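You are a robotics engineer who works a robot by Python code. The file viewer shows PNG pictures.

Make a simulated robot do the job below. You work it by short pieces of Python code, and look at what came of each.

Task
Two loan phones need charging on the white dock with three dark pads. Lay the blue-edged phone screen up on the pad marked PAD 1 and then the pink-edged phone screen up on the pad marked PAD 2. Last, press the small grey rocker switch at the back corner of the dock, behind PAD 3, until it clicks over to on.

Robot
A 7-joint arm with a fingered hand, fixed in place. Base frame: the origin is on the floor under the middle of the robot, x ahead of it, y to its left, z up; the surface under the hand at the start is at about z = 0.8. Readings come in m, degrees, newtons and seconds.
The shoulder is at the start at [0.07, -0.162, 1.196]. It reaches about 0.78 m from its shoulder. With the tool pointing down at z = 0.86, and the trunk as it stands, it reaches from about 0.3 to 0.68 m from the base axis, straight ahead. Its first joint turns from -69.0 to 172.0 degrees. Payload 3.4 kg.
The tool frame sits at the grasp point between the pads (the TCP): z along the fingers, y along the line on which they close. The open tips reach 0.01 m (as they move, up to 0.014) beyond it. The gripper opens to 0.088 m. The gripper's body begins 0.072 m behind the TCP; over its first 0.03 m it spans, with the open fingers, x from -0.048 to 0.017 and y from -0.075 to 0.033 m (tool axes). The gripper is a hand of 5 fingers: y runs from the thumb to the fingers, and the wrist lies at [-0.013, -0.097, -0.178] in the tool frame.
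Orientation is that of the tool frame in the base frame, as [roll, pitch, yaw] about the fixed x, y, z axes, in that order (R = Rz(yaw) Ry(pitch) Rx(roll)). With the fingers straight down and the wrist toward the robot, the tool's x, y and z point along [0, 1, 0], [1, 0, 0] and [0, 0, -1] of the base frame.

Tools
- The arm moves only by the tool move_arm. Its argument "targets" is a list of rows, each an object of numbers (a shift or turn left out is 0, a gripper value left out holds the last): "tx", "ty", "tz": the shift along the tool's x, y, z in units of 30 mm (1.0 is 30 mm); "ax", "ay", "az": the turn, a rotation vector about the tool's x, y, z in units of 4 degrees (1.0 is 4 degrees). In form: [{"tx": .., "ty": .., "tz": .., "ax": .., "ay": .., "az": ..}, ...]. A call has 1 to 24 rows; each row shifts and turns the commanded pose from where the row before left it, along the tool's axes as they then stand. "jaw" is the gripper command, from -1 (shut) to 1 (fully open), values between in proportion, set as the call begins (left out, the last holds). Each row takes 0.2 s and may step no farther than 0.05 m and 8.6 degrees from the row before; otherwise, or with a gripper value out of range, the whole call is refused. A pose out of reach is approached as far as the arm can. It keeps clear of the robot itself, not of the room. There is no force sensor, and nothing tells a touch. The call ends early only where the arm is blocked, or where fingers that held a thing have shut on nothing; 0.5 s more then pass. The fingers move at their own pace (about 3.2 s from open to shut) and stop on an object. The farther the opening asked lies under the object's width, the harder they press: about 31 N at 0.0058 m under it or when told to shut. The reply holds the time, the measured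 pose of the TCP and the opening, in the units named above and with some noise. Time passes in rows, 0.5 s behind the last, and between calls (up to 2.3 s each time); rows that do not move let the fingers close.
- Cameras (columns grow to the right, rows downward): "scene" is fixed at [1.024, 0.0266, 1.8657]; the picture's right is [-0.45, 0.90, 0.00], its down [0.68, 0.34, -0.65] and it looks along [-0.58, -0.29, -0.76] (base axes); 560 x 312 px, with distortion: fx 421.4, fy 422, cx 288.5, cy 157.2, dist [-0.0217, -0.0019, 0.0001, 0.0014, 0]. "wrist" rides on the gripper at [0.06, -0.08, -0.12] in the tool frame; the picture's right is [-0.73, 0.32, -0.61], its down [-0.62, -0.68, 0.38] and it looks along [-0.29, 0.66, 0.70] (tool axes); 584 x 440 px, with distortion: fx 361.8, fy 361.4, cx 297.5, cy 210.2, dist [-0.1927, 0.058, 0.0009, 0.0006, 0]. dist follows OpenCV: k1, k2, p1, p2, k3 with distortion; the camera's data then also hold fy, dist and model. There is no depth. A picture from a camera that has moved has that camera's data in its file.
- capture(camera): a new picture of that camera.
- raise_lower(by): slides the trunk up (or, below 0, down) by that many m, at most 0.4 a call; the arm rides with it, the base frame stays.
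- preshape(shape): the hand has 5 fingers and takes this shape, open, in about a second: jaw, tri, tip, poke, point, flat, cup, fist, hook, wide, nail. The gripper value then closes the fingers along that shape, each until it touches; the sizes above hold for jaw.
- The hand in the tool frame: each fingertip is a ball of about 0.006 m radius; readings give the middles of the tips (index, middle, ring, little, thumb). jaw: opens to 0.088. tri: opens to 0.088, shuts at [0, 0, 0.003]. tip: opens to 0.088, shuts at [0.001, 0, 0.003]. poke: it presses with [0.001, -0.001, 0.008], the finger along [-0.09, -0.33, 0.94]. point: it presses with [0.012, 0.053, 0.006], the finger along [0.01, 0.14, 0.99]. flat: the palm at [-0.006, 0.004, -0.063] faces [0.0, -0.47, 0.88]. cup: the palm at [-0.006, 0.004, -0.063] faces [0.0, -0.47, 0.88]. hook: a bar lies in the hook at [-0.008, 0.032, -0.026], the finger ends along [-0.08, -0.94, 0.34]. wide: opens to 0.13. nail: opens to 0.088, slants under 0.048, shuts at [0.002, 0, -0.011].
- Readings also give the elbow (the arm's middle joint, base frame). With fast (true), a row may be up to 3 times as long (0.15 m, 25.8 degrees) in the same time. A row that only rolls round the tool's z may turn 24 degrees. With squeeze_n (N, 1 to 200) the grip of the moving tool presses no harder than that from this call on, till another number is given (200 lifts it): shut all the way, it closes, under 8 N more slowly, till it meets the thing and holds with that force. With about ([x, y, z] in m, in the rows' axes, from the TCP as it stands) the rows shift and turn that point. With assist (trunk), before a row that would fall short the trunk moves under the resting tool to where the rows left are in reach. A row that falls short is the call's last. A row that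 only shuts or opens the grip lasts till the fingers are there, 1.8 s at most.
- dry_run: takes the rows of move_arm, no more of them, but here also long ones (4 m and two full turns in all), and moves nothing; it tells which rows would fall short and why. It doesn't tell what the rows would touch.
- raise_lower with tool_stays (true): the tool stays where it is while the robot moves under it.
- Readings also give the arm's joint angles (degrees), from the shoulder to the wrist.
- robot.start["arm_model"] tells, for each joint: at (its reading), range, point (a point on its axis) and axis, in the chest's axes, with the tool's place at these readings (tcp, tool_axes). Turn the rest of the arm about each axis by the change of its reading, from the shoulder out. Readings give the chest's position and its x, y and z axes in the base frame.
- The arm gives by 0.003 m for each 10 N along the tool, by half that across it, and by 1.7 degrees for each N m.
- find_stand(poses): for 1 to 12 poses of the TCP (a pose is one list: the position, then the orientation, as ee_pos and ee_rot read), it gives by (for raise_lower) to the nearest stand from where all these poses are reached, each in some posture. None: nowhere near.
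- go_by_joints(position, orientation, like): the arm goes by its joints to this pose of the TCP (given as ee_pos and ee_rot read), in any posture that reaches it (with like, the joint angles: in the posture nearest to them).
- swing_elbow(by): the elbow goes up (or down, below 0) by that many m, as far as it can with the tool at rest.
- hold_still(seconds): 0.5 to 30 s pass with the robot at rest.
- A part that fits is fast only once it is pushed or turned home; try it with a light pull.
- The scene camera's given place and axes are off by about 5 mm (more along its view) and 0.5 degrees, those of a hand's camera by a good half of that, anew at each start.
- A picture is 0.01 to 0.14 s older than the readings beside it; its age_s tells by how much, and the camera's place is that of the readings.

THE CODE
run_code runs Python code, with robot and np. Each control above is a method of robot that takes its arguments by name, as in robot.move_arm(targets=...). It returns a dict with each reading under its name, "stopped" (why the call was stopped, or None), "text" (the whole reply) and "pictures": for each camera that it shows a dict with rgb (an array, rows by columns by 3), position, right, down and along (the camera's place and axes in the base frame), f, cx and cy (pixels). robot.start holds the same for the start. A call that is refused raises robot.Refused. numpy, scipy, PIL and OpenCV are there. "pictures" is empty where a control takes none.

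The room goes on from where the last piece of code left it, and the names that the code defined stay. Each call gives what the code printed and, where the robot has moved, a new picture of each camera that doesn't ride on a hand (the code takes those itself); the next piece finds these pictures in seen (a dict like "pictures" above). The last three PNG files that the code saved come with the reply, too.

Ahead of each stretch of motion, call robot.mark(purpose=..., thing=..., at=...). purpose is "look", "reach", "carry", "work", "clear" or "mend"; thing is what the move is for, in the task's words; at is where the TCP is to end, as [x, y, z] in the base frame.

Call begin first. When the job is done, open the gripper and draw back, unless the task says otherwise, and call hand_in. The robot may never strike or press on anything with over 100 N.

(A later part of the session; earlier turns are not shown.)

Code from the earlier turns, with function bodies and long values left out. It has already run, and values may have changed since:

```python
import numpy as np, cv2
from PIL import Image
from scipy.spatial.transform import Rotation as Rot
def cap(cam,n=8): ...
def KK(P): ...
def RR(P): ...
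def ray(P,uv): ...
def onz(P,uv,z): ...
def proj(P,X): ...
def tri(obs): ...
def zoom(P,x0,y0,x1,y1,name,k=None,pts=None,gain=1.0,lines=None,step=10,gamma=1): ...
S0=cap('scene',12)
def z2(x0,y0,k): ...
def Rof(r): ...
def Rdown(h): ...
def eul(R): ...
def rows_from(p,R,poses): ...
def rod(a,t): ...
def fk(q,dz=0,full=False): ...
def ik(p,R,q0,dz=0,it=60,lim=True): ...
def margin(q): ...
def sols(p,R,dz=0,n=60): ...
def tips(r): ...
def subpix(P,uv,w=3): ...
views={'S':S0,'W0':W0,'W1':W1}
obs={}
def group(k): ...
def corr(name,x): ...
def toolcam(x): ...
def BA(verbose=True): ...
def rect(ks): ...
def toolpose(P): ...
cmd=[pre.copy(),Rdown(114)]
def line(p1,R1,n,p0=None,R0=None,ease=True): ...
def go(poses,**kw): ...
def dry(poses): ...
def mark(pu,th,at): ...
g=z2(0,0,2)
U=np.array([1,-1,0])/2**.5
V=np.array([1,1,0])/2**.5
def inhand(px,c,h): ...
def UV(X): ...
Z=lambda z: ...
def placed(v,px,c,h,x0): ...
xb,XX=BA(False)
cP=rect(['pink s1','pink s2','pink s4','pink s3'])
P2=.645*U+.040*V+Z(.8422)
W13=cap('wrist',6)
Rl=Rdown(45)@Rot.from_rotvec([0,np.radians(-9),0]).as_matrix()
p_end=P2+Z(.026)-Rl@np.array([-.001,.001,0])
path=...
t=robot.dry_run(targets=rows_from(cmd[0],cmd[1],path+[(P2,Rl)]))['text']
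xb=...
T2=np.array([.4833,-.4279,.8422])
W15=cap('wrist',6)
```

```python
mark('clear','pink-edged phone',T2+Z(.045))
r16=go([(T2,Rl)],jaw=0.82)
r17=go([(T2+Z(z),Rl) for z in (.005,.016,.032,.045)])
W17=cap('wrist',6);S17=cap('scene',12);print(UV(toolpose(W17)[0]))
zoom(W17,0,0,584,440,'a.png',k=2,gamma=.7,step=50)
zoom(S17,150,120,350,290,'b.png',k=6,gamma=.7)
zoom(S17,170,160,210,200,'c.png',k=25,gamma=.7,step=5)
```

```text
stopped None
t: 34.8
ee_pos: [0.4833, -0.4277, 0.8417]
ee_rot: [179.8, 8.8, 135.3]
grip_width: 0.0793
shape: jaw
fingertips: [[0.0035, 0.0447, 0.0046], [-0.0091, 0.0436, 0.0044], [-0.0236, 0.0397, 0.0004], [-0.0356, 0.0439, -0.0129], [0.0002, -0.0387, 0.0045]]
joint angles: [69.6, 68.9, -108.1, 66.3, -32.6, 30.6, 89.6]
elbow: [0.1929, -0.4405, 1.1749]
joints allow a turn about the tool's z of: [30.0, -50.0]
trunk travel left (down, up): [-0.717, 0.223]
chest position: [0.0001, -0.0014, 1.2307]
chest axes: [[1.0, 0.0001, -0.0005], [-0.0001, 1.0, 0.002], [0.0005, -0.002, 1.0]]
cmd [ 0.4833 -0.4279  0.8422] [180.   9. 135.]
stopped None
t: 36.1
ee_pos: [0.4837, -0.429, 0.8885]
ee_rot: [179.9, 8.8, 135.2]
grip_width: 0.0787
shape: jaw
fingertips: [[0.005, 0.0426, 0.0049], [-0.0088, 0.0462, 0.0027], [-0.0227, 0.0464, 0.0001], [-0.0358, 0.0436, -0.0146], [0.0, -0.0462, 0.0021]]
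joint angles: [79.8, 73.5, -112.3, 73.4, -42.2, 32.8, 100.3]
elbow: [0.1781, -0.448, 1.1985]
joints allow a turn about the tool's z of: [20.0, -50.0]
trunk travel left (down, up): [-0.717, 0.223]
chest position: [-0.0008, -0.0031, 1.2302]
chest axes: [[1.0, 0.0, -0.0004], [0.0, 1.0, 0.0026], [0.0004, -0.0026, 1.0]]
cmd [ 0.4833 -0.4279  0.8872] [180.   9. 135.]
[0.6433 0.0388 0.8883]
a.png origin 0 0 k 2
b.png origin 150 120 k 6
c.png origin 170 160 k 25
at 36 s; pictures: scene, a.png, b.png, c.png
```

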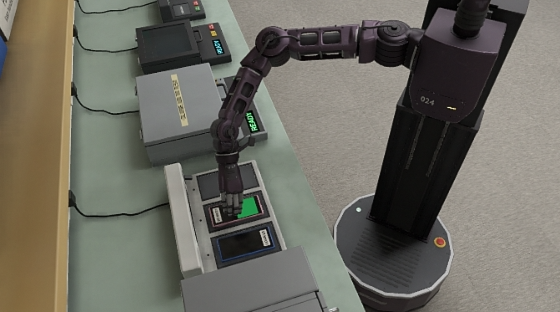

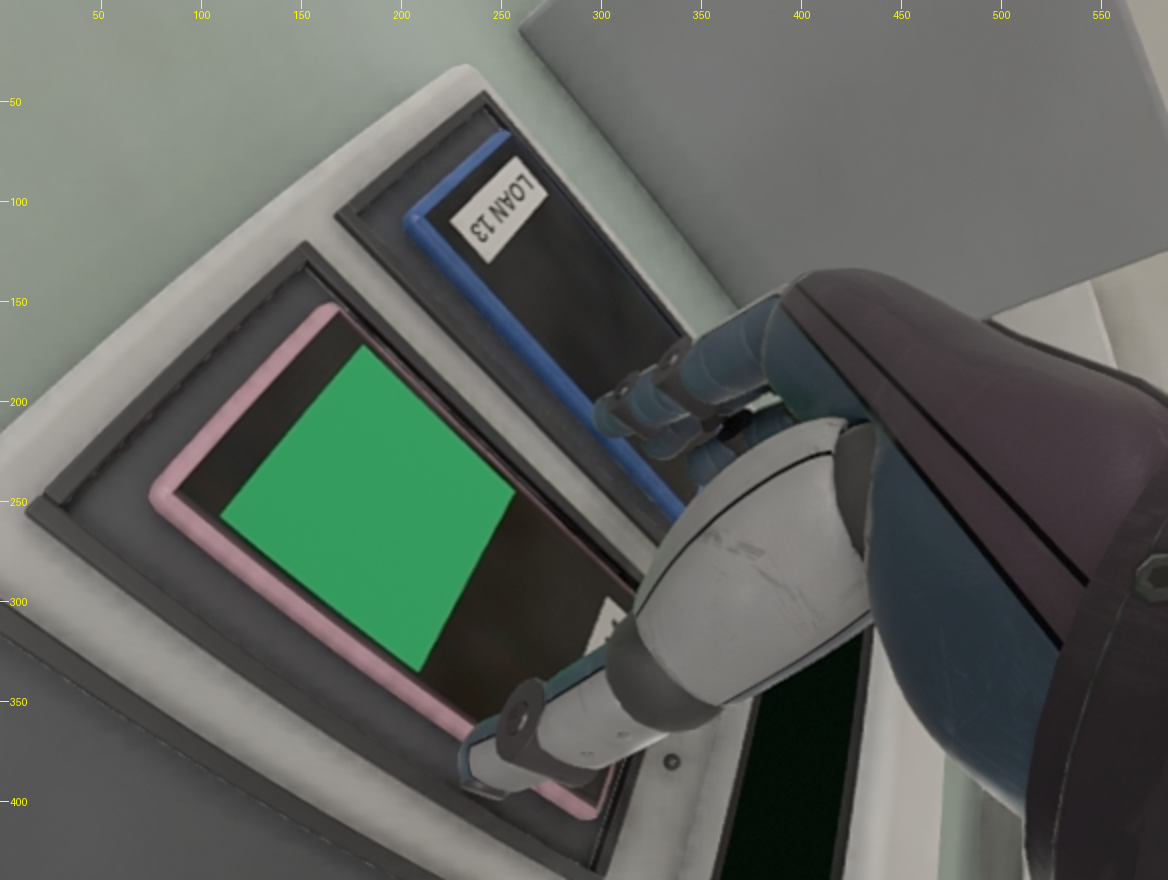

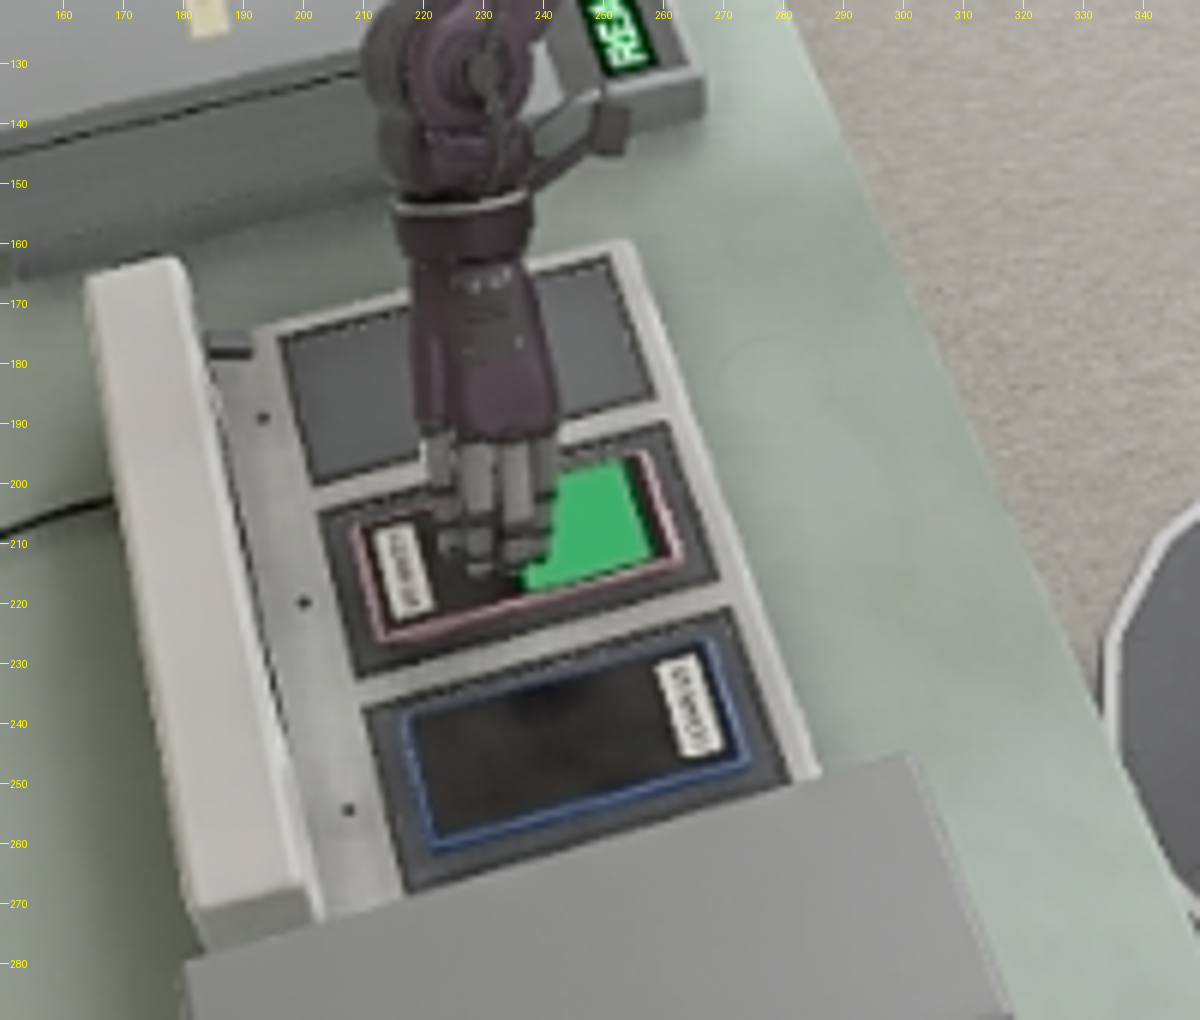

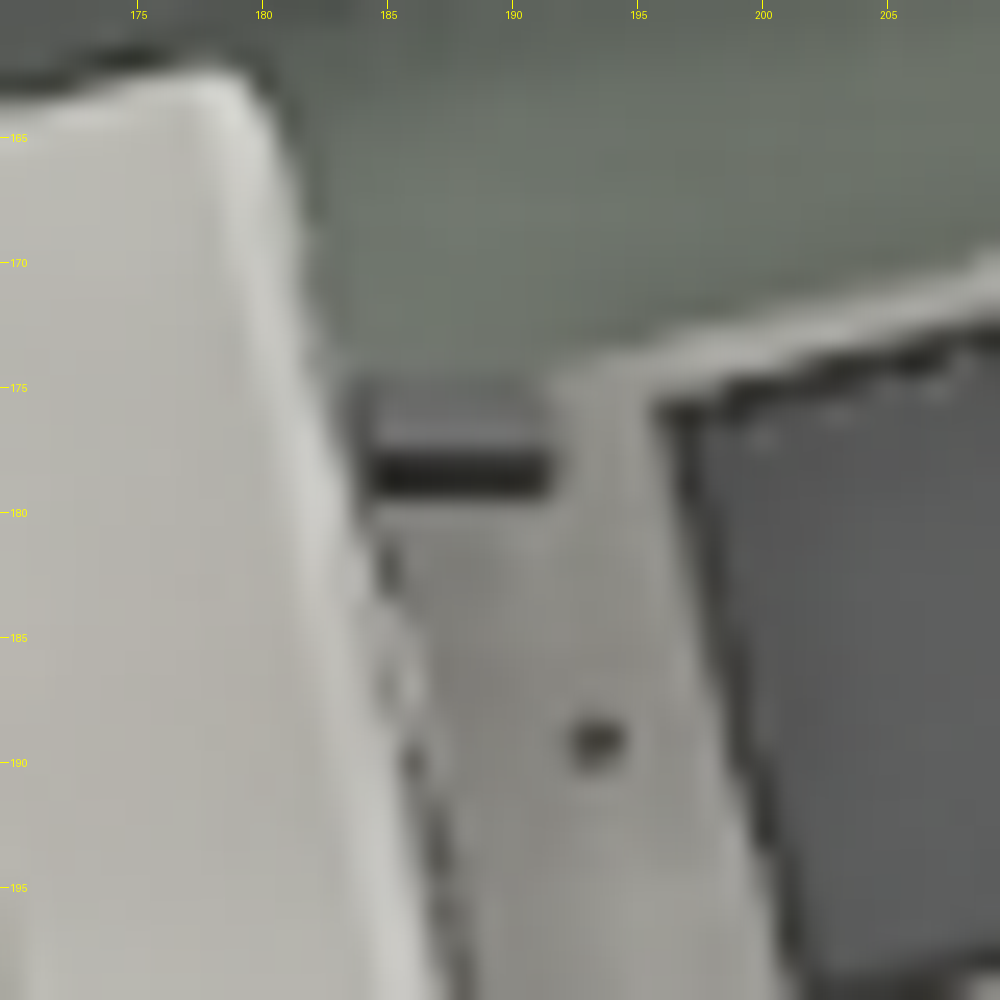

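```python
views['W17']=W17
obs['p1 front left'].update(W14=g(516,62),W17=g(485,90));obs['p1 front right'].update(W14=g(367,182),W17=g(333,216))
obs['p2 front left'].update(W14=g(337,206),W17=g(304,240));obs['p2 front right'].update(W14=g(33,493),W17=g(24,512))
obs['led2']['W17']=g(671.5,762);obs['p2 back right']['W17']=g(605,877)
xb,XX=BA(False)
placed('W17',{'pink g1':g(219,515),'pink g2':g(363,345),'pink g3':g(516,492),'pink g4':g(418,672),'pink s3':g(173,492),'pink s4':g(338,309),'pink s1':g(596,809)},cP,134.8,P2)
Sc=corr('S',xb);Wc=corr('W0',xb)
def onU(P,uv,u):
    o,d=ray(P,uv);return o+d*(u-o@U)/(d@U)
def onV(P,uv,v):
    o,d=ray(P,uv);return o+d*(v-o@V)/(d@V)
for nm,s_,w_ in [('tip top left',(191.5,177.4),(342,414)),('tip top right',(190.8,174.5),(346.5,424)),('root top left',(184.2,177.4),(359.5,408)),('root top right',(183.7,174.6),(363.3,417)),('wall top back right',(164,165.5),(408,423)),('wall top front left',(199.5,266.5),(301,170))]:
    X,e_=tri([(Sc,s_),(Wc,w_)]);print(nm,UV(X),np.round(e_,4))
for nm,w_ in [('plate tl',(369.5,402.3)),('plate tr',(375.3,421)),('plate bl',(346.3,402.8)),('disp br',(337,381.3)),('disp tr',(362.3,379.5))]:
    print(nm,UV(onU(Wc,w_,.7695)))
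print(UV(XX['disp bl']),UV(XX['disp tl']))
print('right box bottom',UV(onz(Sc,(152,165),.8)),UV(onz(Sc,(232,147),.8)),UV(onz(Sc,(267,139),.8)))
vb=onz(Sc,(232,147),.8)@V
print('right box top',UV(onV(Sc,(228,124.5),vb)),UV(onV(Sc,(145,143),vb)),UV(onV(Sc,(267,131.5),vb)))
```

```text
S rms 0.27 [('p2 back right', array([0. , 1.3]))]
W0 rms 0.27 []
W1 rms 0.22 []
W2 rms 0.23 []
W3 rms 0.31 []
W6 rms 0.21 []
W7 rms 0.27 []
W9 rms 0.22 []
W10 rms 0.12 []
W14 rms 0.17 []
W17 rms 0.34 []
cams [[-0.5 -0.5  0.1  0.6 -1.  -0.7]
 [-0.2  0.3 -1.4 -0.  -0.6  1.5]
 [ 0.3 -0.8 -0.3  0.4  0.1  0.5]
 [-0.1  0.5  0.6 -0.1 -0.1 -0.2]
 [ 0.4 -0.1  0.1  0.1  0.1  0.6]
 [-0.7  0.1 -0.5  0.1 -0.2 -0.6]
 [-0.8  0.2 -1.1 -0.  -0.4  0.1]
 [-0.4 -1.2  1.1  0.3 -0.2 -0.2]
 [ 0.4  0.5 -1.3 -0.2  0.2  0.1]
 [ 0.3  0.   0.  -0.1  0.1 -0.1]
 [ 0.  -0.1  0.2  0.1  0.  -0. ]
 [-0.   0.6  0.7 -0.7 -0.1  0.2]]
{'blue': np.float64(0.8105), 'led': np.float64(0.8316), 'pink': np.float64(0.8096), 'rim': np.float64(0.8326)} [0.0011 0.0012 0.0012 0.001 ]
placed [ 0.4868 -0.4261  0.8402] [0.6455 0.0429 0.8402] [-0.9443 -0.3282  0.5407] 1.4052515850973464
tip top left [ 0.7466 -0.0944  0.8632] [0.0013 0.0013]
tip top right [ 0.7472 -0.1069  0.8638] [0.0003 0.0003]
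root top left [ 0.7676 -0.095   0.8723] [0. 0.]
root top right [ 0.7676 -0.1063  0.8732] [0.0007 0.0007]
wall top back right [ 0.8168 -0.1375  0.8976] [0.0002 0.0002]
wall top front left [0.7736 0.2183 0.8976] [0.0002 0.0002]
plate tl [ 0.7695 -0.0888  0.89  ]
plate tr [ 0.7695 -0.1126  0.8897]
plate bl [ 0.7695 -0.0886  0.8499]
disp br [ 0.7695 -0.0595  0.8452]
disp tr [ 0.7695 -0.06    0.8901]
[0.7717 0.1401 0.8433] [0.7674 0.1388 0.8918]
right box bottom [ 0.8656 -0.2406  0.8   ] [ 0.5961 -0.2365  0.8   ] [ 0.4722 -0.2352  0.8   ]
right box top [ 0.5977 -0.2365  0.9084] [ 0.8607 -0.2365  0.9097] [ 0.4703 -0.2365  0.8354]
at 36 s; pictures: none, as the robot has not moved
```

```python
def W3d(u,v,z): return u*U+v*V+Z(z)
ph=np.radians(17)
zA=np.cos(ph)*U-Z(np.sin(ph));yA=-np.sin(ph)*U-Z(np.cos(ph));RA=np.array([np.cross(yA,zA),yA,zA]).T
mark('reach','grey rocker switch',W3d(.751,-.1005,.847)-RA@np.array([.012,.052,0]))
r18=robot.preshape(shape='point');print(r18['text'])
ft=np.array(r18['fingertips']);tp=ft[0]
t0=cmd[0]+cmd[1]@tp;t1=W3d(.705,-.1005,.858)
n=18;path=[]
for i,(p,R) in enumerate(line(t1,RA,n,p0=t0)):
    p=p+Z(.02*np.sin(np.pi*(i+1)/n));path.append((p-R@tp,R))
box=np.array([[x,y,z] for x in(-.048,.023) for y in(-.044,.035) for z in(-.109,-.01)]+[[.06,-.08,-.12],list(tp)])
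for p,R in path:
    Q=p+box@R.T;print(UV(p+R@tp),'zmin',Q[:,2].min().round(3),'umax',(Q@U).max().round(3),'cam',UV(Q[-2]))
print(max(np.linalg.norm([r['ax'],r['ay'],r['az']])*4 for r in rows_from(cmd[0],cmd[1],path)))
dry(path+[(W3d(.752,-.1005,.846)-RA@tp,RA),(W3d(.75,-.1005,.875)-RA@tp,RA),(W3d(.66,-.1005,.93)-RA@tp,RA)])
W18=cap('wrist',3);zoom(W18,0,0,584,440,'a.png',k=2,gamma=.7,step=50,pts=proj(toolcam(xb),ft))
```

```text
t: 37.7
ee_pos: [0.4838, -0.4287, 0.8882]
ee_rot: [179.8, 8.8, 135.2]
grip_width: 0.0
shape: point
fingertips: [[0.012, 0.0553, -0.0009], [-0.0084, -0.0064, -0.0426], [-0.0207, -0.0082, -0.0494], [-0.0324, -0.0096, -0.051], [0.0159, 0.028, -0.0228]]
joint angles: [79.7, 73.4, -112.2, 73.4, -42.2, 32.7, 100.3]
elbow: [0.1781, -0.448, 1.1985]
trunk travel left (down, up): [-0.717, 0.223]
chest position: [-0.0007, -0.0031, 1.2303]
chest axes: [[1.0, 0.0, -0.0004], [0.0, 1.0, 0.0026], [0.0004, -0.0026, 1.0]]
[0.6343 0.0891 0.8889] zmin 0.889 umax 0.695 cam [ 0.5702 -0.0451  1.0015]
[0.637  0.0818 0.8912] zmin 0.891 umax 0.701 cam [ 0.5754 -0.0507  1.0071]
[0.6404 0.0728 0.8931] zmin 0.893 umax 0.708 cam [ 0.5815 -0.0573  1.0131]
[0.6443 0.0624 0.8944] zmin 0.894 umax 0.716 cam [ 0.5882 -0.0645  1.0191]
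[0.6486 0.0507 0.8952] zmin 0.895 umax 0.724 cam [ 0.5952 -0.072   1.0251]
[0.6533 0.0381 0.8954] zmin 0.895 umax 0.73 cam [ 0.6021 -0.0796  1.0307]
[0.6583 0.0248 0.8949] zmin 0.895 umax 0.736 cam [ 0.6085 -0.087   1.0357]
[0.6634 0.011  0.8938] zmin 0.894 umax 0.741 cam [ 0.6144 -0.0942  1.0398]
[ 0.6687 -0.003   0.8921] zmin 0.892 umax 0.744 cam [ 0.6194 -0.1011  1.0429]
[ 0.6739 -0.0171  0.8898] zmin 0.89 umax 0.745 cam [ 0.6234 -0.1078  1.0448]
[ 0.679  -0.0309  0.8869] zmin 0.887 umax 0.745 cam [ 0.6266 -0.1141  1.0453]
[ 0.684  -0.0442  0.8835] zmin 0.883 umax 0.743 cam [ 0.6288 -0.1202  1.0446]
[ 0.6887 -0.0568  0.8796] zmin 0.88 umax 0.741 cam [ 0.6302 -0.1261  1.0426]
[ 0.693  -0.0684  0.8755] zmin 0.875 umax 0.738 cam [ 0.6309 -0.1317  1.0396]
[ 0.6969 -0.0788  0.8711] zmin 0.871 umax 0.734 cam [ 0.6312 -0.1369  1.0358]
[ 0.7003 -0.0878  0.8667] zmin 0.867 umax 0.731 cam [ 0.6311 -0.1416  1.0314]
[ 0.703  -0.0951  0.8623] zmin 0.862 umax 0.728 cam [ 0.6309 -0.1455  1.0268]
[ 0.705  -0.1005  0.858 ] zmin 0.858 umax 0.725 cam [ 0.6307 -0.1485  1.0222]
7.655984852447246
every row is in reach
fingertips at the last pose, as now bent (base frame): [[0.396, -0.538, 0.931], [0.394, -0.508, 1.002], [0.4, -0.495, 1.005], [0.406, -0.486, 1.006], [0.384, -0.531, 0.963]]
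a.png origin 0 0 k 2
at 38 s; pictures: scene, a.png
```

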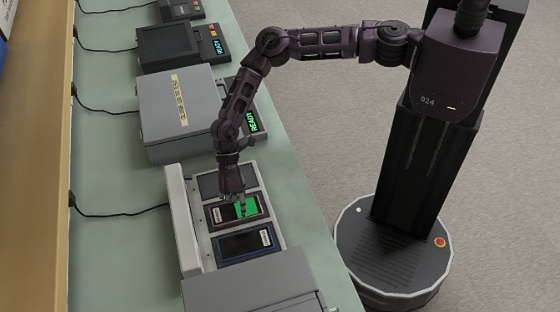

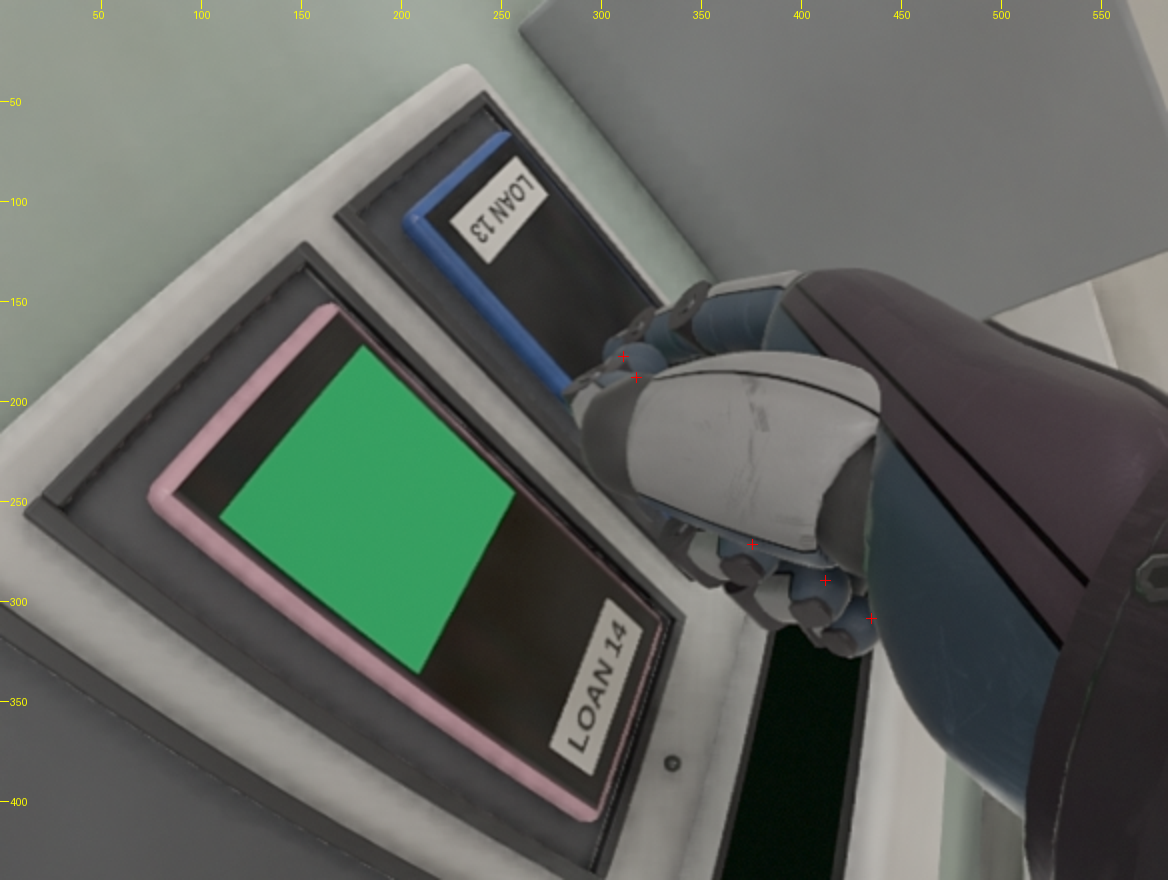

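```python
r19=go(path)
W19=cap('wrist',8);S19=cap('scene',8);print(UV(tips(r19)[0]));p_,R_=toolpose(W19);print(UV(p_+R_@tp))
views['W19']=W19;xb=np.r_[xb[:12+6*(len(views)-2)],np.zeros(6)]
lev=[W3d(.7466,-.0944,.8632),W3d(.7472,-.1069,.8638),W3d(.7676,-.095,.8723),W3d(.7676,-.1063,.8732)]
pts=proj(corr('W19',xb),lev+[XX['led3'],XX['p3 back right']])
zoom(W19,0,0,584,440,'a.png',k=2,gamma=.7,step=50)
zoom(W19,190,140,330,280,'b.png',k=8,gamma=.7,pts=pts)
zoom(S19,150,100,290,220,'c.png',k=8,gamma=.7)
```

```text
stopped None
t: 41.9
ee_pos: [0.4476, -0.5726, 0.9106]
ee_rot: [-107.4, 0.0, -134.7]
grip_width: 0.0
shape: point
fingertips: [[0.0115, 0.0534, 0.0005], [-0.0074, -0.0055, -0.0475], [-0.0215, -0.0084, -0.0528], [-0.0311, -0.008, -0.0563], [0.0153, 0.0255, -0.023]]
joint angles: [86.8, 80.6, -122.8, 88.4, -135.5, 40.2, 85.0]
elbow: [0.145, -0.4628, 1.2114]
joints allow a turn about the tool's z of: [30.0, -80.0]
trunk travel left (down, up): [-0.717, 0.223]
chest position: [-0.0008, -0.0032, 1.2304]
chest axes: [[1.0, 0.0, -0.0003], [0.0, 1.0, 0.0026], [0.0003, -0.0026, 1.0]]
cmd [ 0.448  -0.5731  0.9106] [-107.    0. -135.]
[ 0.706  -0.1     0.8595]
[ 0.7046 -0.1     0.8585]
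a.png origin 0 0 k 2
b.png origin 190 140 k 8
c.png origin 150 100 k 8
at 42 s; pictures: scene, a.png, b.png, c.png
```

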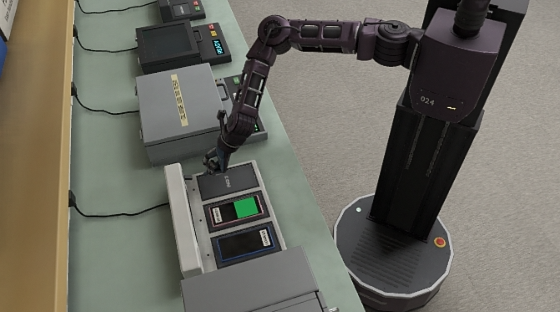

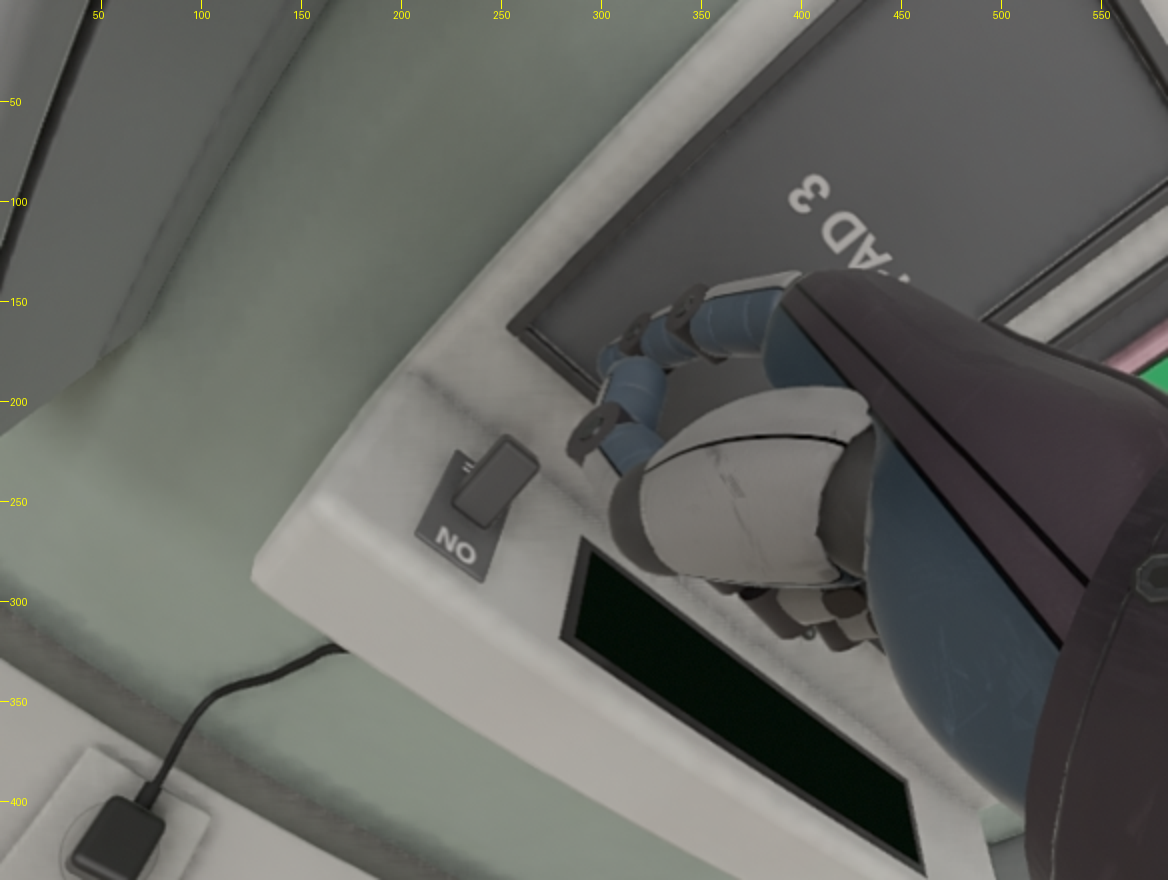

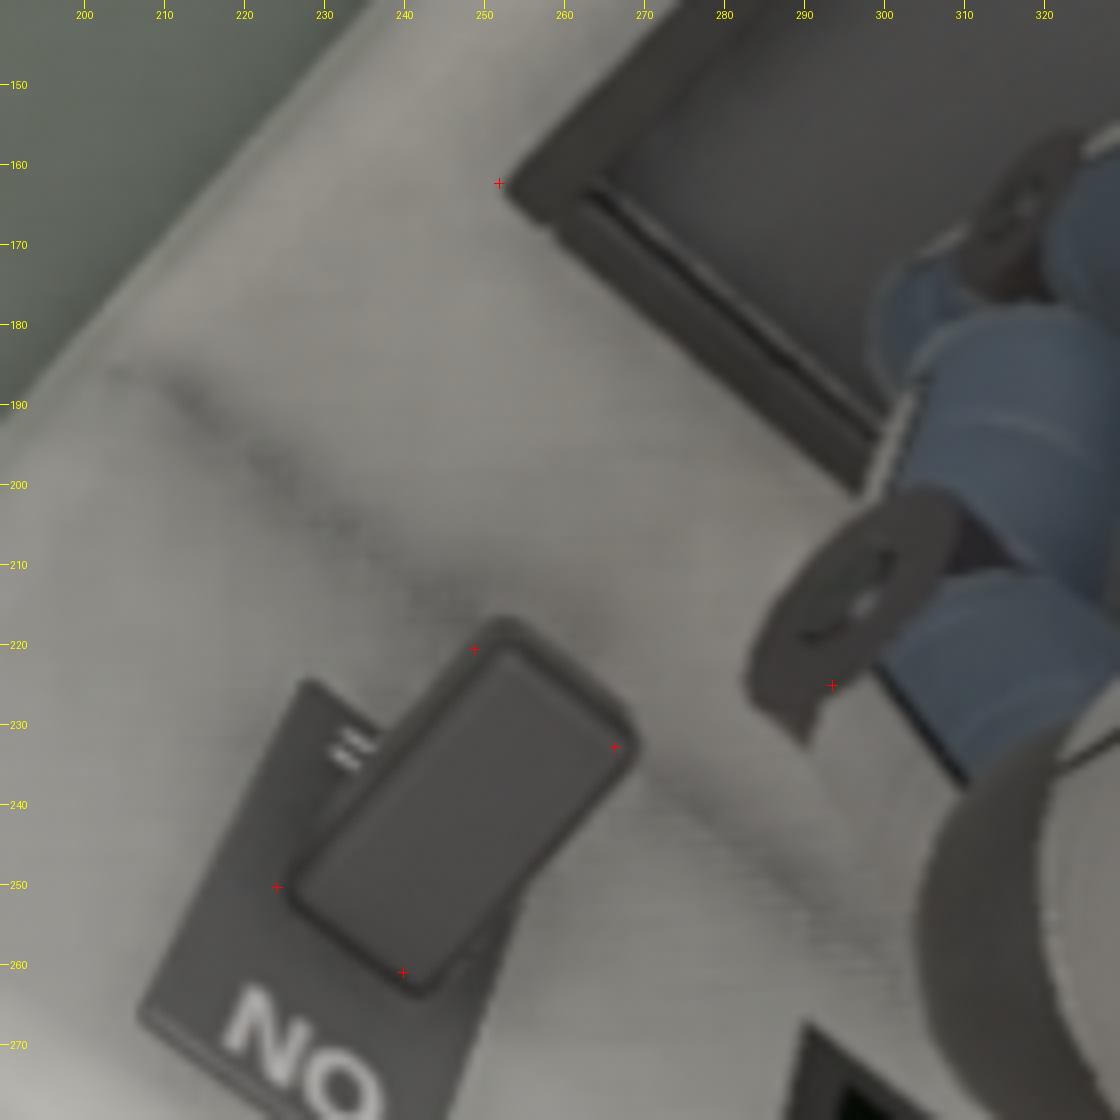

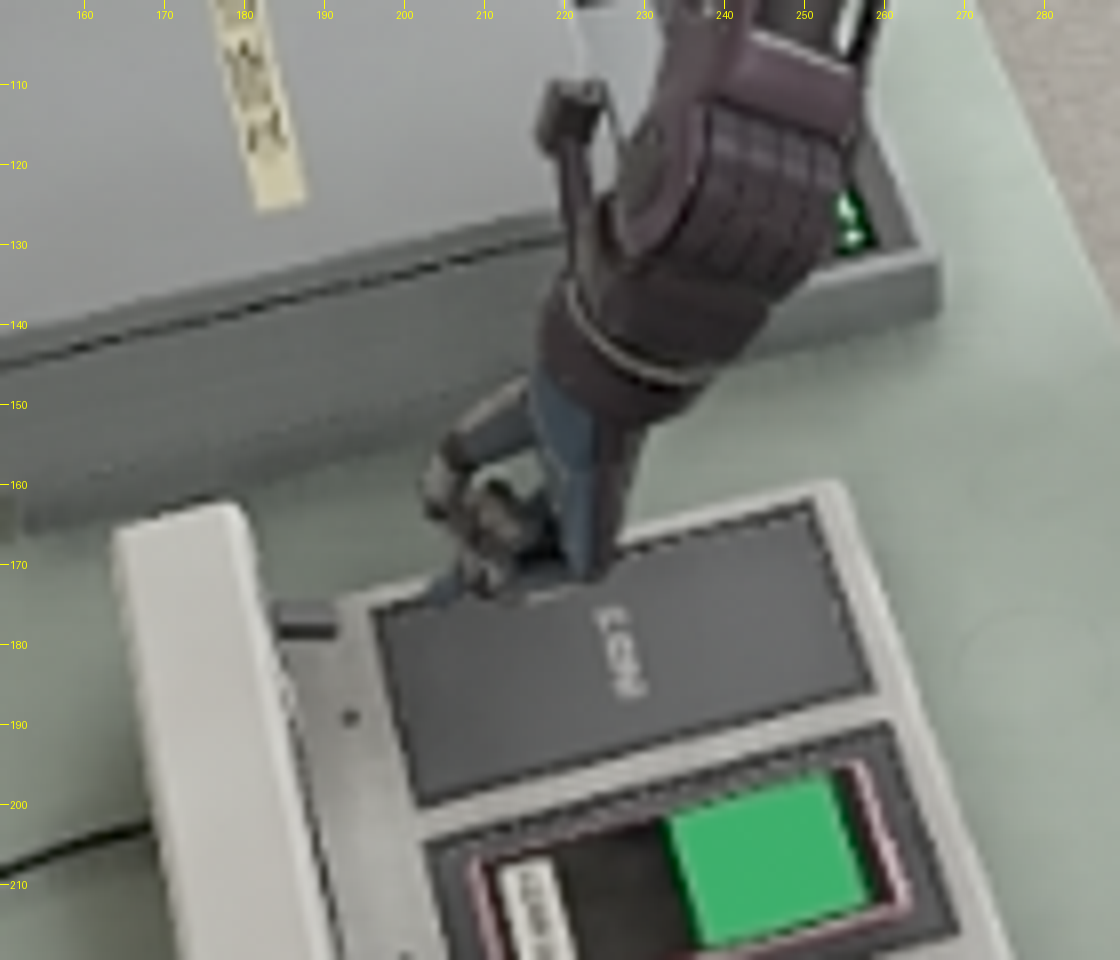

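```python
m=z2(190,140,8);n_=z2(290,340,10)
obs['p3 back right']['W19']=m(503,189)
obs['sw tr']={'W19':m(134,1015),'W0':(375.3,421)};obs['sw tl']={'W19':g(483,583),'W0':(369.5,402.3)}
obs['disp br']={'W19':m(806,1017),'W0':(337,381.3)};obs['disp tr']={'W19':g(558,638),'W0':(362.3,379.5)}
obs['disp bl']['W19']=g(907,779);obs['disp tl']['W19']=g(927,878)
obs['lv tip l']={'W19':m(640,748),'W0':n_(527,752),'S':(191.5,177.4)}
obs['lv tip r']={'W19':m(505,636),'W0':n_(570,848),'S':(190.8,174.5)}
obs['lv root l']={'W19':m(418,997),'W0':n_(700,682),'S':(184.2,177.4)}
obs['lv root r']={'W19':m(286,892),'W0':n_(738,778),'S':(183.7,174.6)}
xb,XX=BA(False)
for k in XX:
    if k[:2] in('sw','lv','di') or k=='p3 back right':print(k,UV(XX[k]))
Sc=corr('S',xb)
for uv in ((202,160),(203,175),(207,171)):print(UV(onV(Sc,uv,-.103)))
```

```text
S rms 0.28 [('p2 back right', array([-0. ,  1.4]))]
W0 rms 0.29 []
W1 rms 0.23 []
W2 rms 0.23 []
W3 rms 0.31 []
W6 rms 0.23 []
W7 rms 0.29 []
W9 rms 0.23 []
W10 rms 0.12 []
W14 rms 0.18 []
W17 rms 0.34 []
W19 rms 0.15 []
cams [[-0.4 -0.4  0.3  0.6 -1.  -0.7]
 [-0.2  0.2 -1.3  0.  -0.7  1.5]
 [ 0.3 -0.8 -0.2  0.4  0.   0.4]
 [-0.1  0.6  0.6 -0.1 -0.1 -0.2]
 [ 0.4 -0.1  0.1  0.1  0.1  0.5]
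 [-0.7  0.1 -0.5  0.1 -0.1 -0.6]
 [-0.9  0.2 -1.1  0.  -0.5  0.2]
 [-0.4 -1.4  0.9  0.3 -0.2 -0.3]
 [ 0.3  0.5 -1.3 -0.2  0.1  0.1]
 [ 0.4  0.1  0.  -0.2  0.2 -0.1]
 [ 0.1 -0.2  0.1  0.2  0.1  0. ]
 [ 0.   0.4  0.7 -0.6 -0.1  0.3]
 [-0.5 -0.1  0.1  0.1 -0.2 -0. ]]
{'blue': np.float64(0.8105), 'led': np.float64(0.8318), 'pink': np.float64(0.8096), 'rim': np.float64(0.8327)} [0.001  0.0011 0.0011 0.0009]
p3 back right [ 0.7348 -0.1243  0.8327]
disp bl [0.7698 0.1397 0.8444]
disp tl [0.7693 0.1397 0.8902]
sw tr [ 0.7687 -0.1119  0.8907]
sw tl [ 0.7686 -0.0883  0.8906]
disp br [ 0.7698 -0.0594  0.8445]
disp tr [ 0.7698 -0.0598  0.8899]
lv tip l [ 0.7454 -0.0938  0.8635]
lv tip r [ 0.7456 -0.1065  0.8633]
lv root l [ 0.7672 -0.0939  0.8739]
lv root r [ 0.7671 -0.1064  0.8738]
[ 0.704  -0.103   0.9205]
[ 0.7118 -0.103   0.8524]
[ 0.6973 -0.103   0.8663]
at 42 s; pictures: none, as the robot has not moved
```

```python
tp=np.array(r19['fingertips'][0])
TT=lambda u,z,v=-.1003:(W3d(u,v,z)-RA@tp,RA)
mark('reach','grey rocker switch',TT(.7505,.8455)[0])
r20=go([TT(.712,.855),TT(.722,.850),TT(.734,.8465),TT(.744,.8455),TT(.7505,.8455)])
print(UV(tips(r20)[0]))
W20=cap('wrist',3);zoom(W20,200,100,400,300,'a.png',k=5,gamma=.7)
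if r20['stopped'] is None:
    mark('work','grey rocker switch',TT(.749,.868)[0])
    r21=go([TT(.7505,.849),TT(.750,.853),TT(.7493,.857),TT(.7488,.861),TT(.7488,.865),TT(.749,.868)])
    print(UV(tips(r21)[0]))
    W21=cap('wrist',4);S21=cap('scene',6)
    zoom(W21,0,0,584,440,'b.png',k=2,gamma=.7,step=50)
    zoom(S21,150,120,300,280,'c.png',k=7,gamma=.7)
```

```text
stopped None
t: 43.3
ee_pos: [0.4788, -0.604, 0.8976]
ee_rot: [-107.4, 0.0, -134.8]
grip_width: 0.0
shape: point
fingertips: [[0.0115, 0.0534, 0.0005], [-0.0074, -0.0055, -0.0475], [-0.0215, -0.0084, -0.0528], [-0.0311, -0.008, -0.0563], [0.0153, 0.0255, -0.023]]
joint angles: [83.3, 72.8, -123.5, 72.2, -124.4, 31.7, 76.6]
elbow: [0.1799, -0.4501, 1.2012]
joints allow a turn about the tool's z of: [360.0, -120.0]
trunk travel left (down, up): [-0.717, 0.223]
chest position: [-0.0008, -0.0032, 1.2304]
chest axes: [[1.0, 0.0, -0.0004], [0.0, 1.0, 0.0027], [0.0004, -0.0027, 1.0]]
cmd [ 0.4786 -0.6042  0.8967] [-107.    0. -135.]
[ 0.7502 -0.1001  0.8465]
a.png origin 200 100 k 5
stopped None
t: 44.9
ee_pos: [0.4775, -0.6033, 0.9185]
ee_rot: [-106.9, -0.1, -134.9]
grip_width: 0.0805
shape: point
fingertips: [[0.0116, 0.0533, -0.0001], [-0.0074, -0.0055, -0.0475], [-0.0215, -0.0084, -0.0528], [-0.0311, -0.008, -0.0563], [0.0153, 0.0255, -0.023]]
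joint angles: [86.5, 75.6, -122.1, 76.0, -124.8, 35.6, 74.4]
elbow: [0.1685, -0.4533, 1.211]
joints allow a turn about the tool's z of: [40.0, -100.0]
trunk travel left (down, up): [-0.717, 0.223]
chest position: [-0.0005, -0.0034, 1.2304]
chest axes: [[1.0, 0.0, -0.0005], [0.0, 1.0, 0.0029], [0.0005, -0.0029, 1.0]]
cmd [ 0.4775 -0.6031  0.9192] [-107.    0. -135.]
[ 0.7487 -0.1007  0.8676]
b.png origin 0 0 k 2
c.png origin 150 120 k 7
at 45 s; pictures: scene, a.png, b.png, c.png
```

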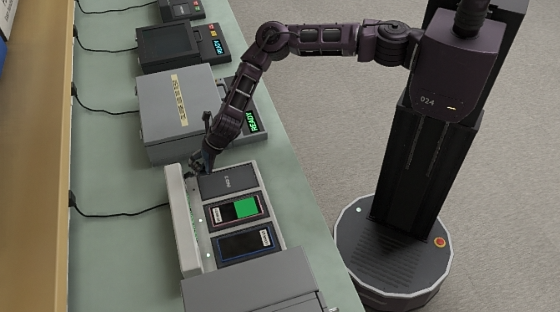

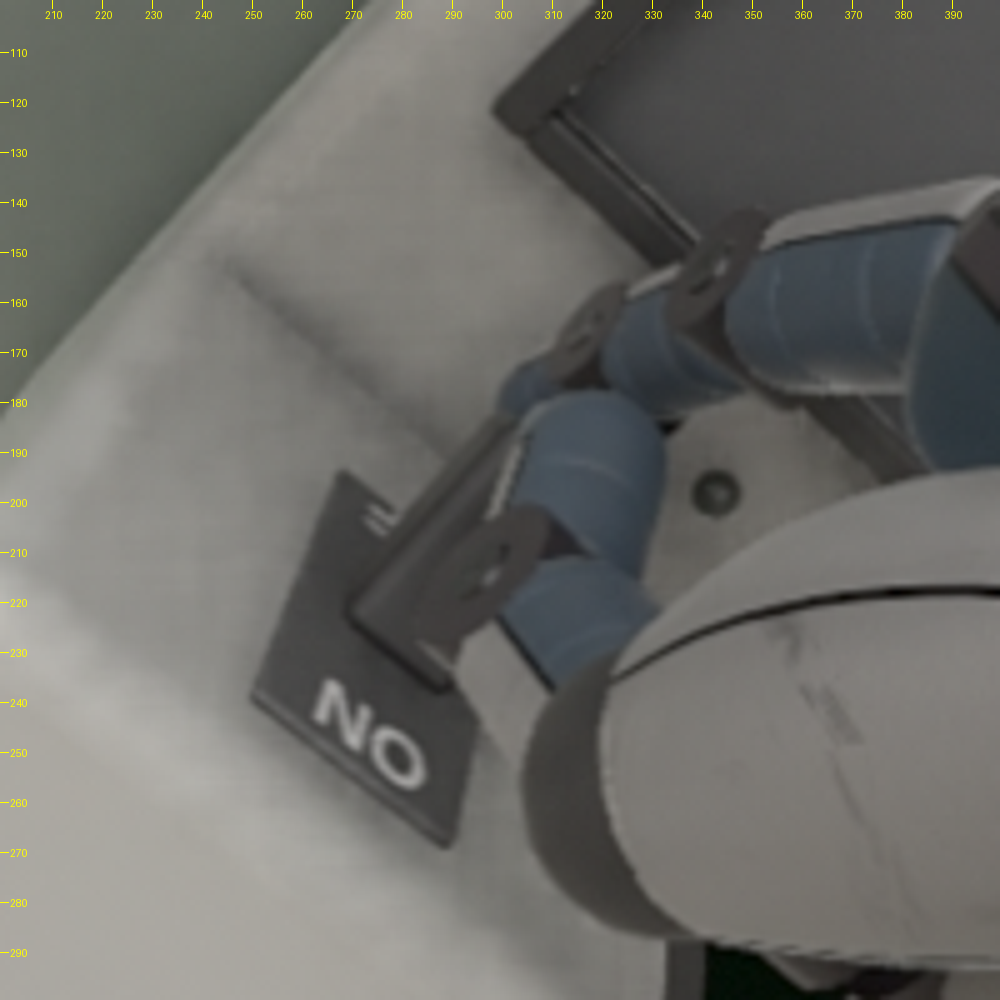

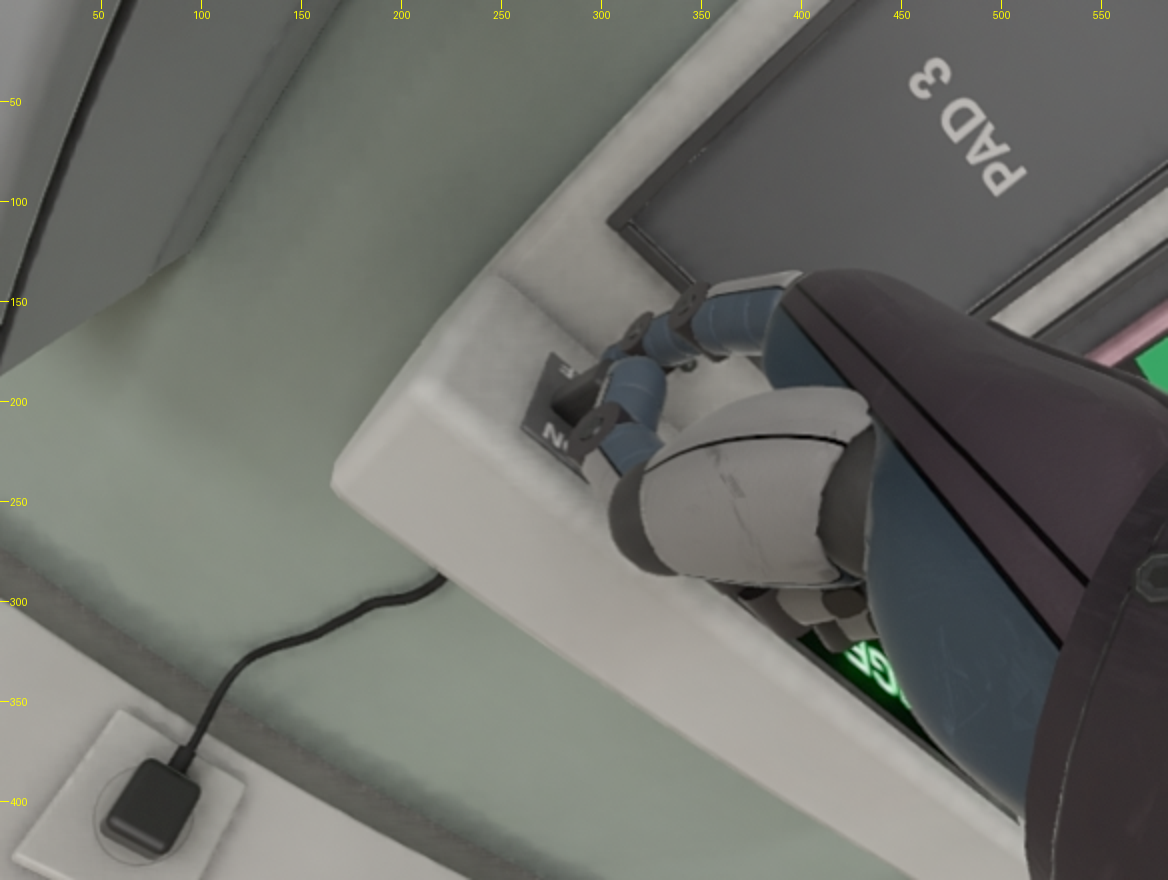

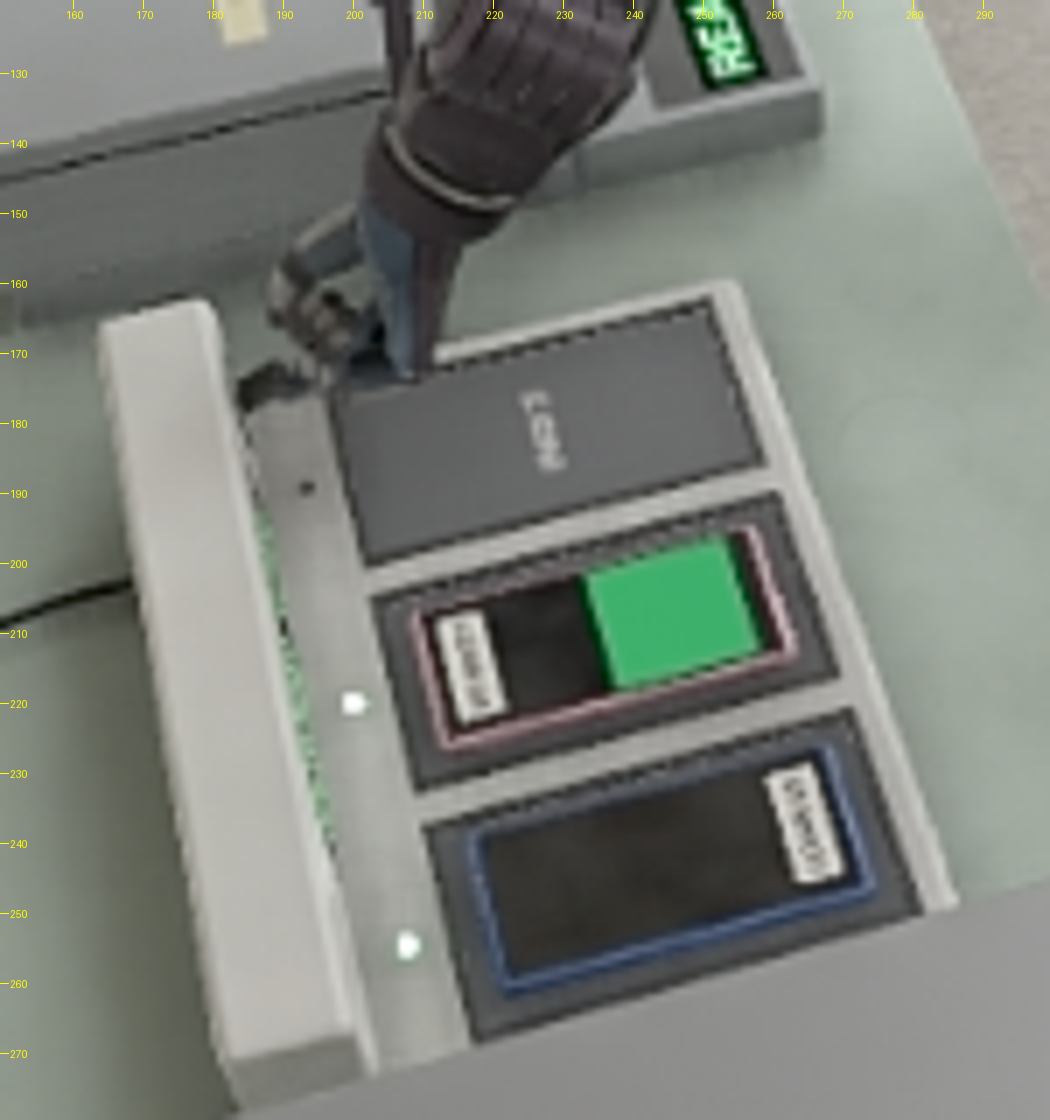

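```python
path=[TT(.742,.867),TT(.726,.868),TT(.708,.878),TT(.694,.898),TT(.685,.922),TT(.681,.945),TT(.68,.96)]
t=robot.dry_run(targets=rows_from(cmd[0],cmd[1],path))['text'];print(t)
if t.startswith('every'):
    mark('clear','grey rocker switch',path[-1][0])
    r22=go(path)
    W22=cap('wrist',4)
    r23=robot.preshape(shape='jaw');print(r23['text'])
    S23=cap('scene',8)
    zoom(W22,0,0,584,440,'a.png',k=2,gamma=.7,step=50)
    zoom(S23,150,120,300,280,'b.png',k=7,gamma=.7)
    Image.fromarray(np.clip(np.abs(S23['rgb']-S0['rgb'])*3,0,255).astype(np.uint8)).resize((1120,624)).save('c.png')
```

```text
every row is in reach
fingertips at the last pose, as now bent (base frame): [[0.41, -0.551, 0.961], [0.404, -0.518, 1.031], [0.41, -0.505, 1.035], [0.415, -0.496, 1.035], [0.398, -0.544, 0.993]]
stopped None
t: 47.5
ee_pos: [0.4299, -0.5541, 1.0106]
ee_rot: [-107.0, -0.1, -134.8]
grip_width: 0.0805
shape: point
fingertips: [[0.0108, 0.0521, 0.0], [-0.0074, -0.0055, -0.0475], [-0.0215, -0.0084, -0.0528], [-0.0311, -0.008, -0.0563], [0.0153, 0.0255, -0.023]]
joint angles: [95.5, 92.2, -110.2, 104.7, -129.3, 60.1, 71.6]
elbow: [0.0832, -0.4716, 1.223]
joints allow a turn about the tool's z of: [100.0, -40.0]
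trunk travel left (down, up): [-0.717, 0.223]
chest position: [-0.0011, -0.0032, 1.2304]
chest axes: [[1.0, 0.0, -0.0001], [0.0, 1.0, 0.0026], [0.0001, -0.0026, 1.0]]
cmd [ 0.4287 -0.5543  1.0112] [-107.    0. -135.]
t: 48.4
ee_pos: [0.4298, -0.5541, 1.0105]
ee_rot: [-107.0, -0.1, -134.8]
grip_width: 0.0832
shape: jaw
fingertips: [[0.0067, 0.0497, 0.0024], [-0.009, 0.0466, 0.0041], [-0.0231, 0.0395, 0.0021], [-0.0365, 0.0382, -0.012], [0.0016, -0.0479, 0.0021]]
joint angles: [95.5, 92.2, -110.2, 104.7, -129.3, 60.1, 71.6]
elbow: [0.0832, -0.4716, 1.223]
trunk travel left (down, up): [-0.717, 0.223]
chest position: [-0.0012, -0.0031, 1.2304]
chest axes: [[1.0, 0.0, 0.0], [0.0, 1.0, 0.0026], [0.0, -0.0026, 1.0]]
a.png origin 0 0 k 2
b.png origin 150 120 k 7
at 48 s; pictures: scene, a.png, b.png, c.png
```

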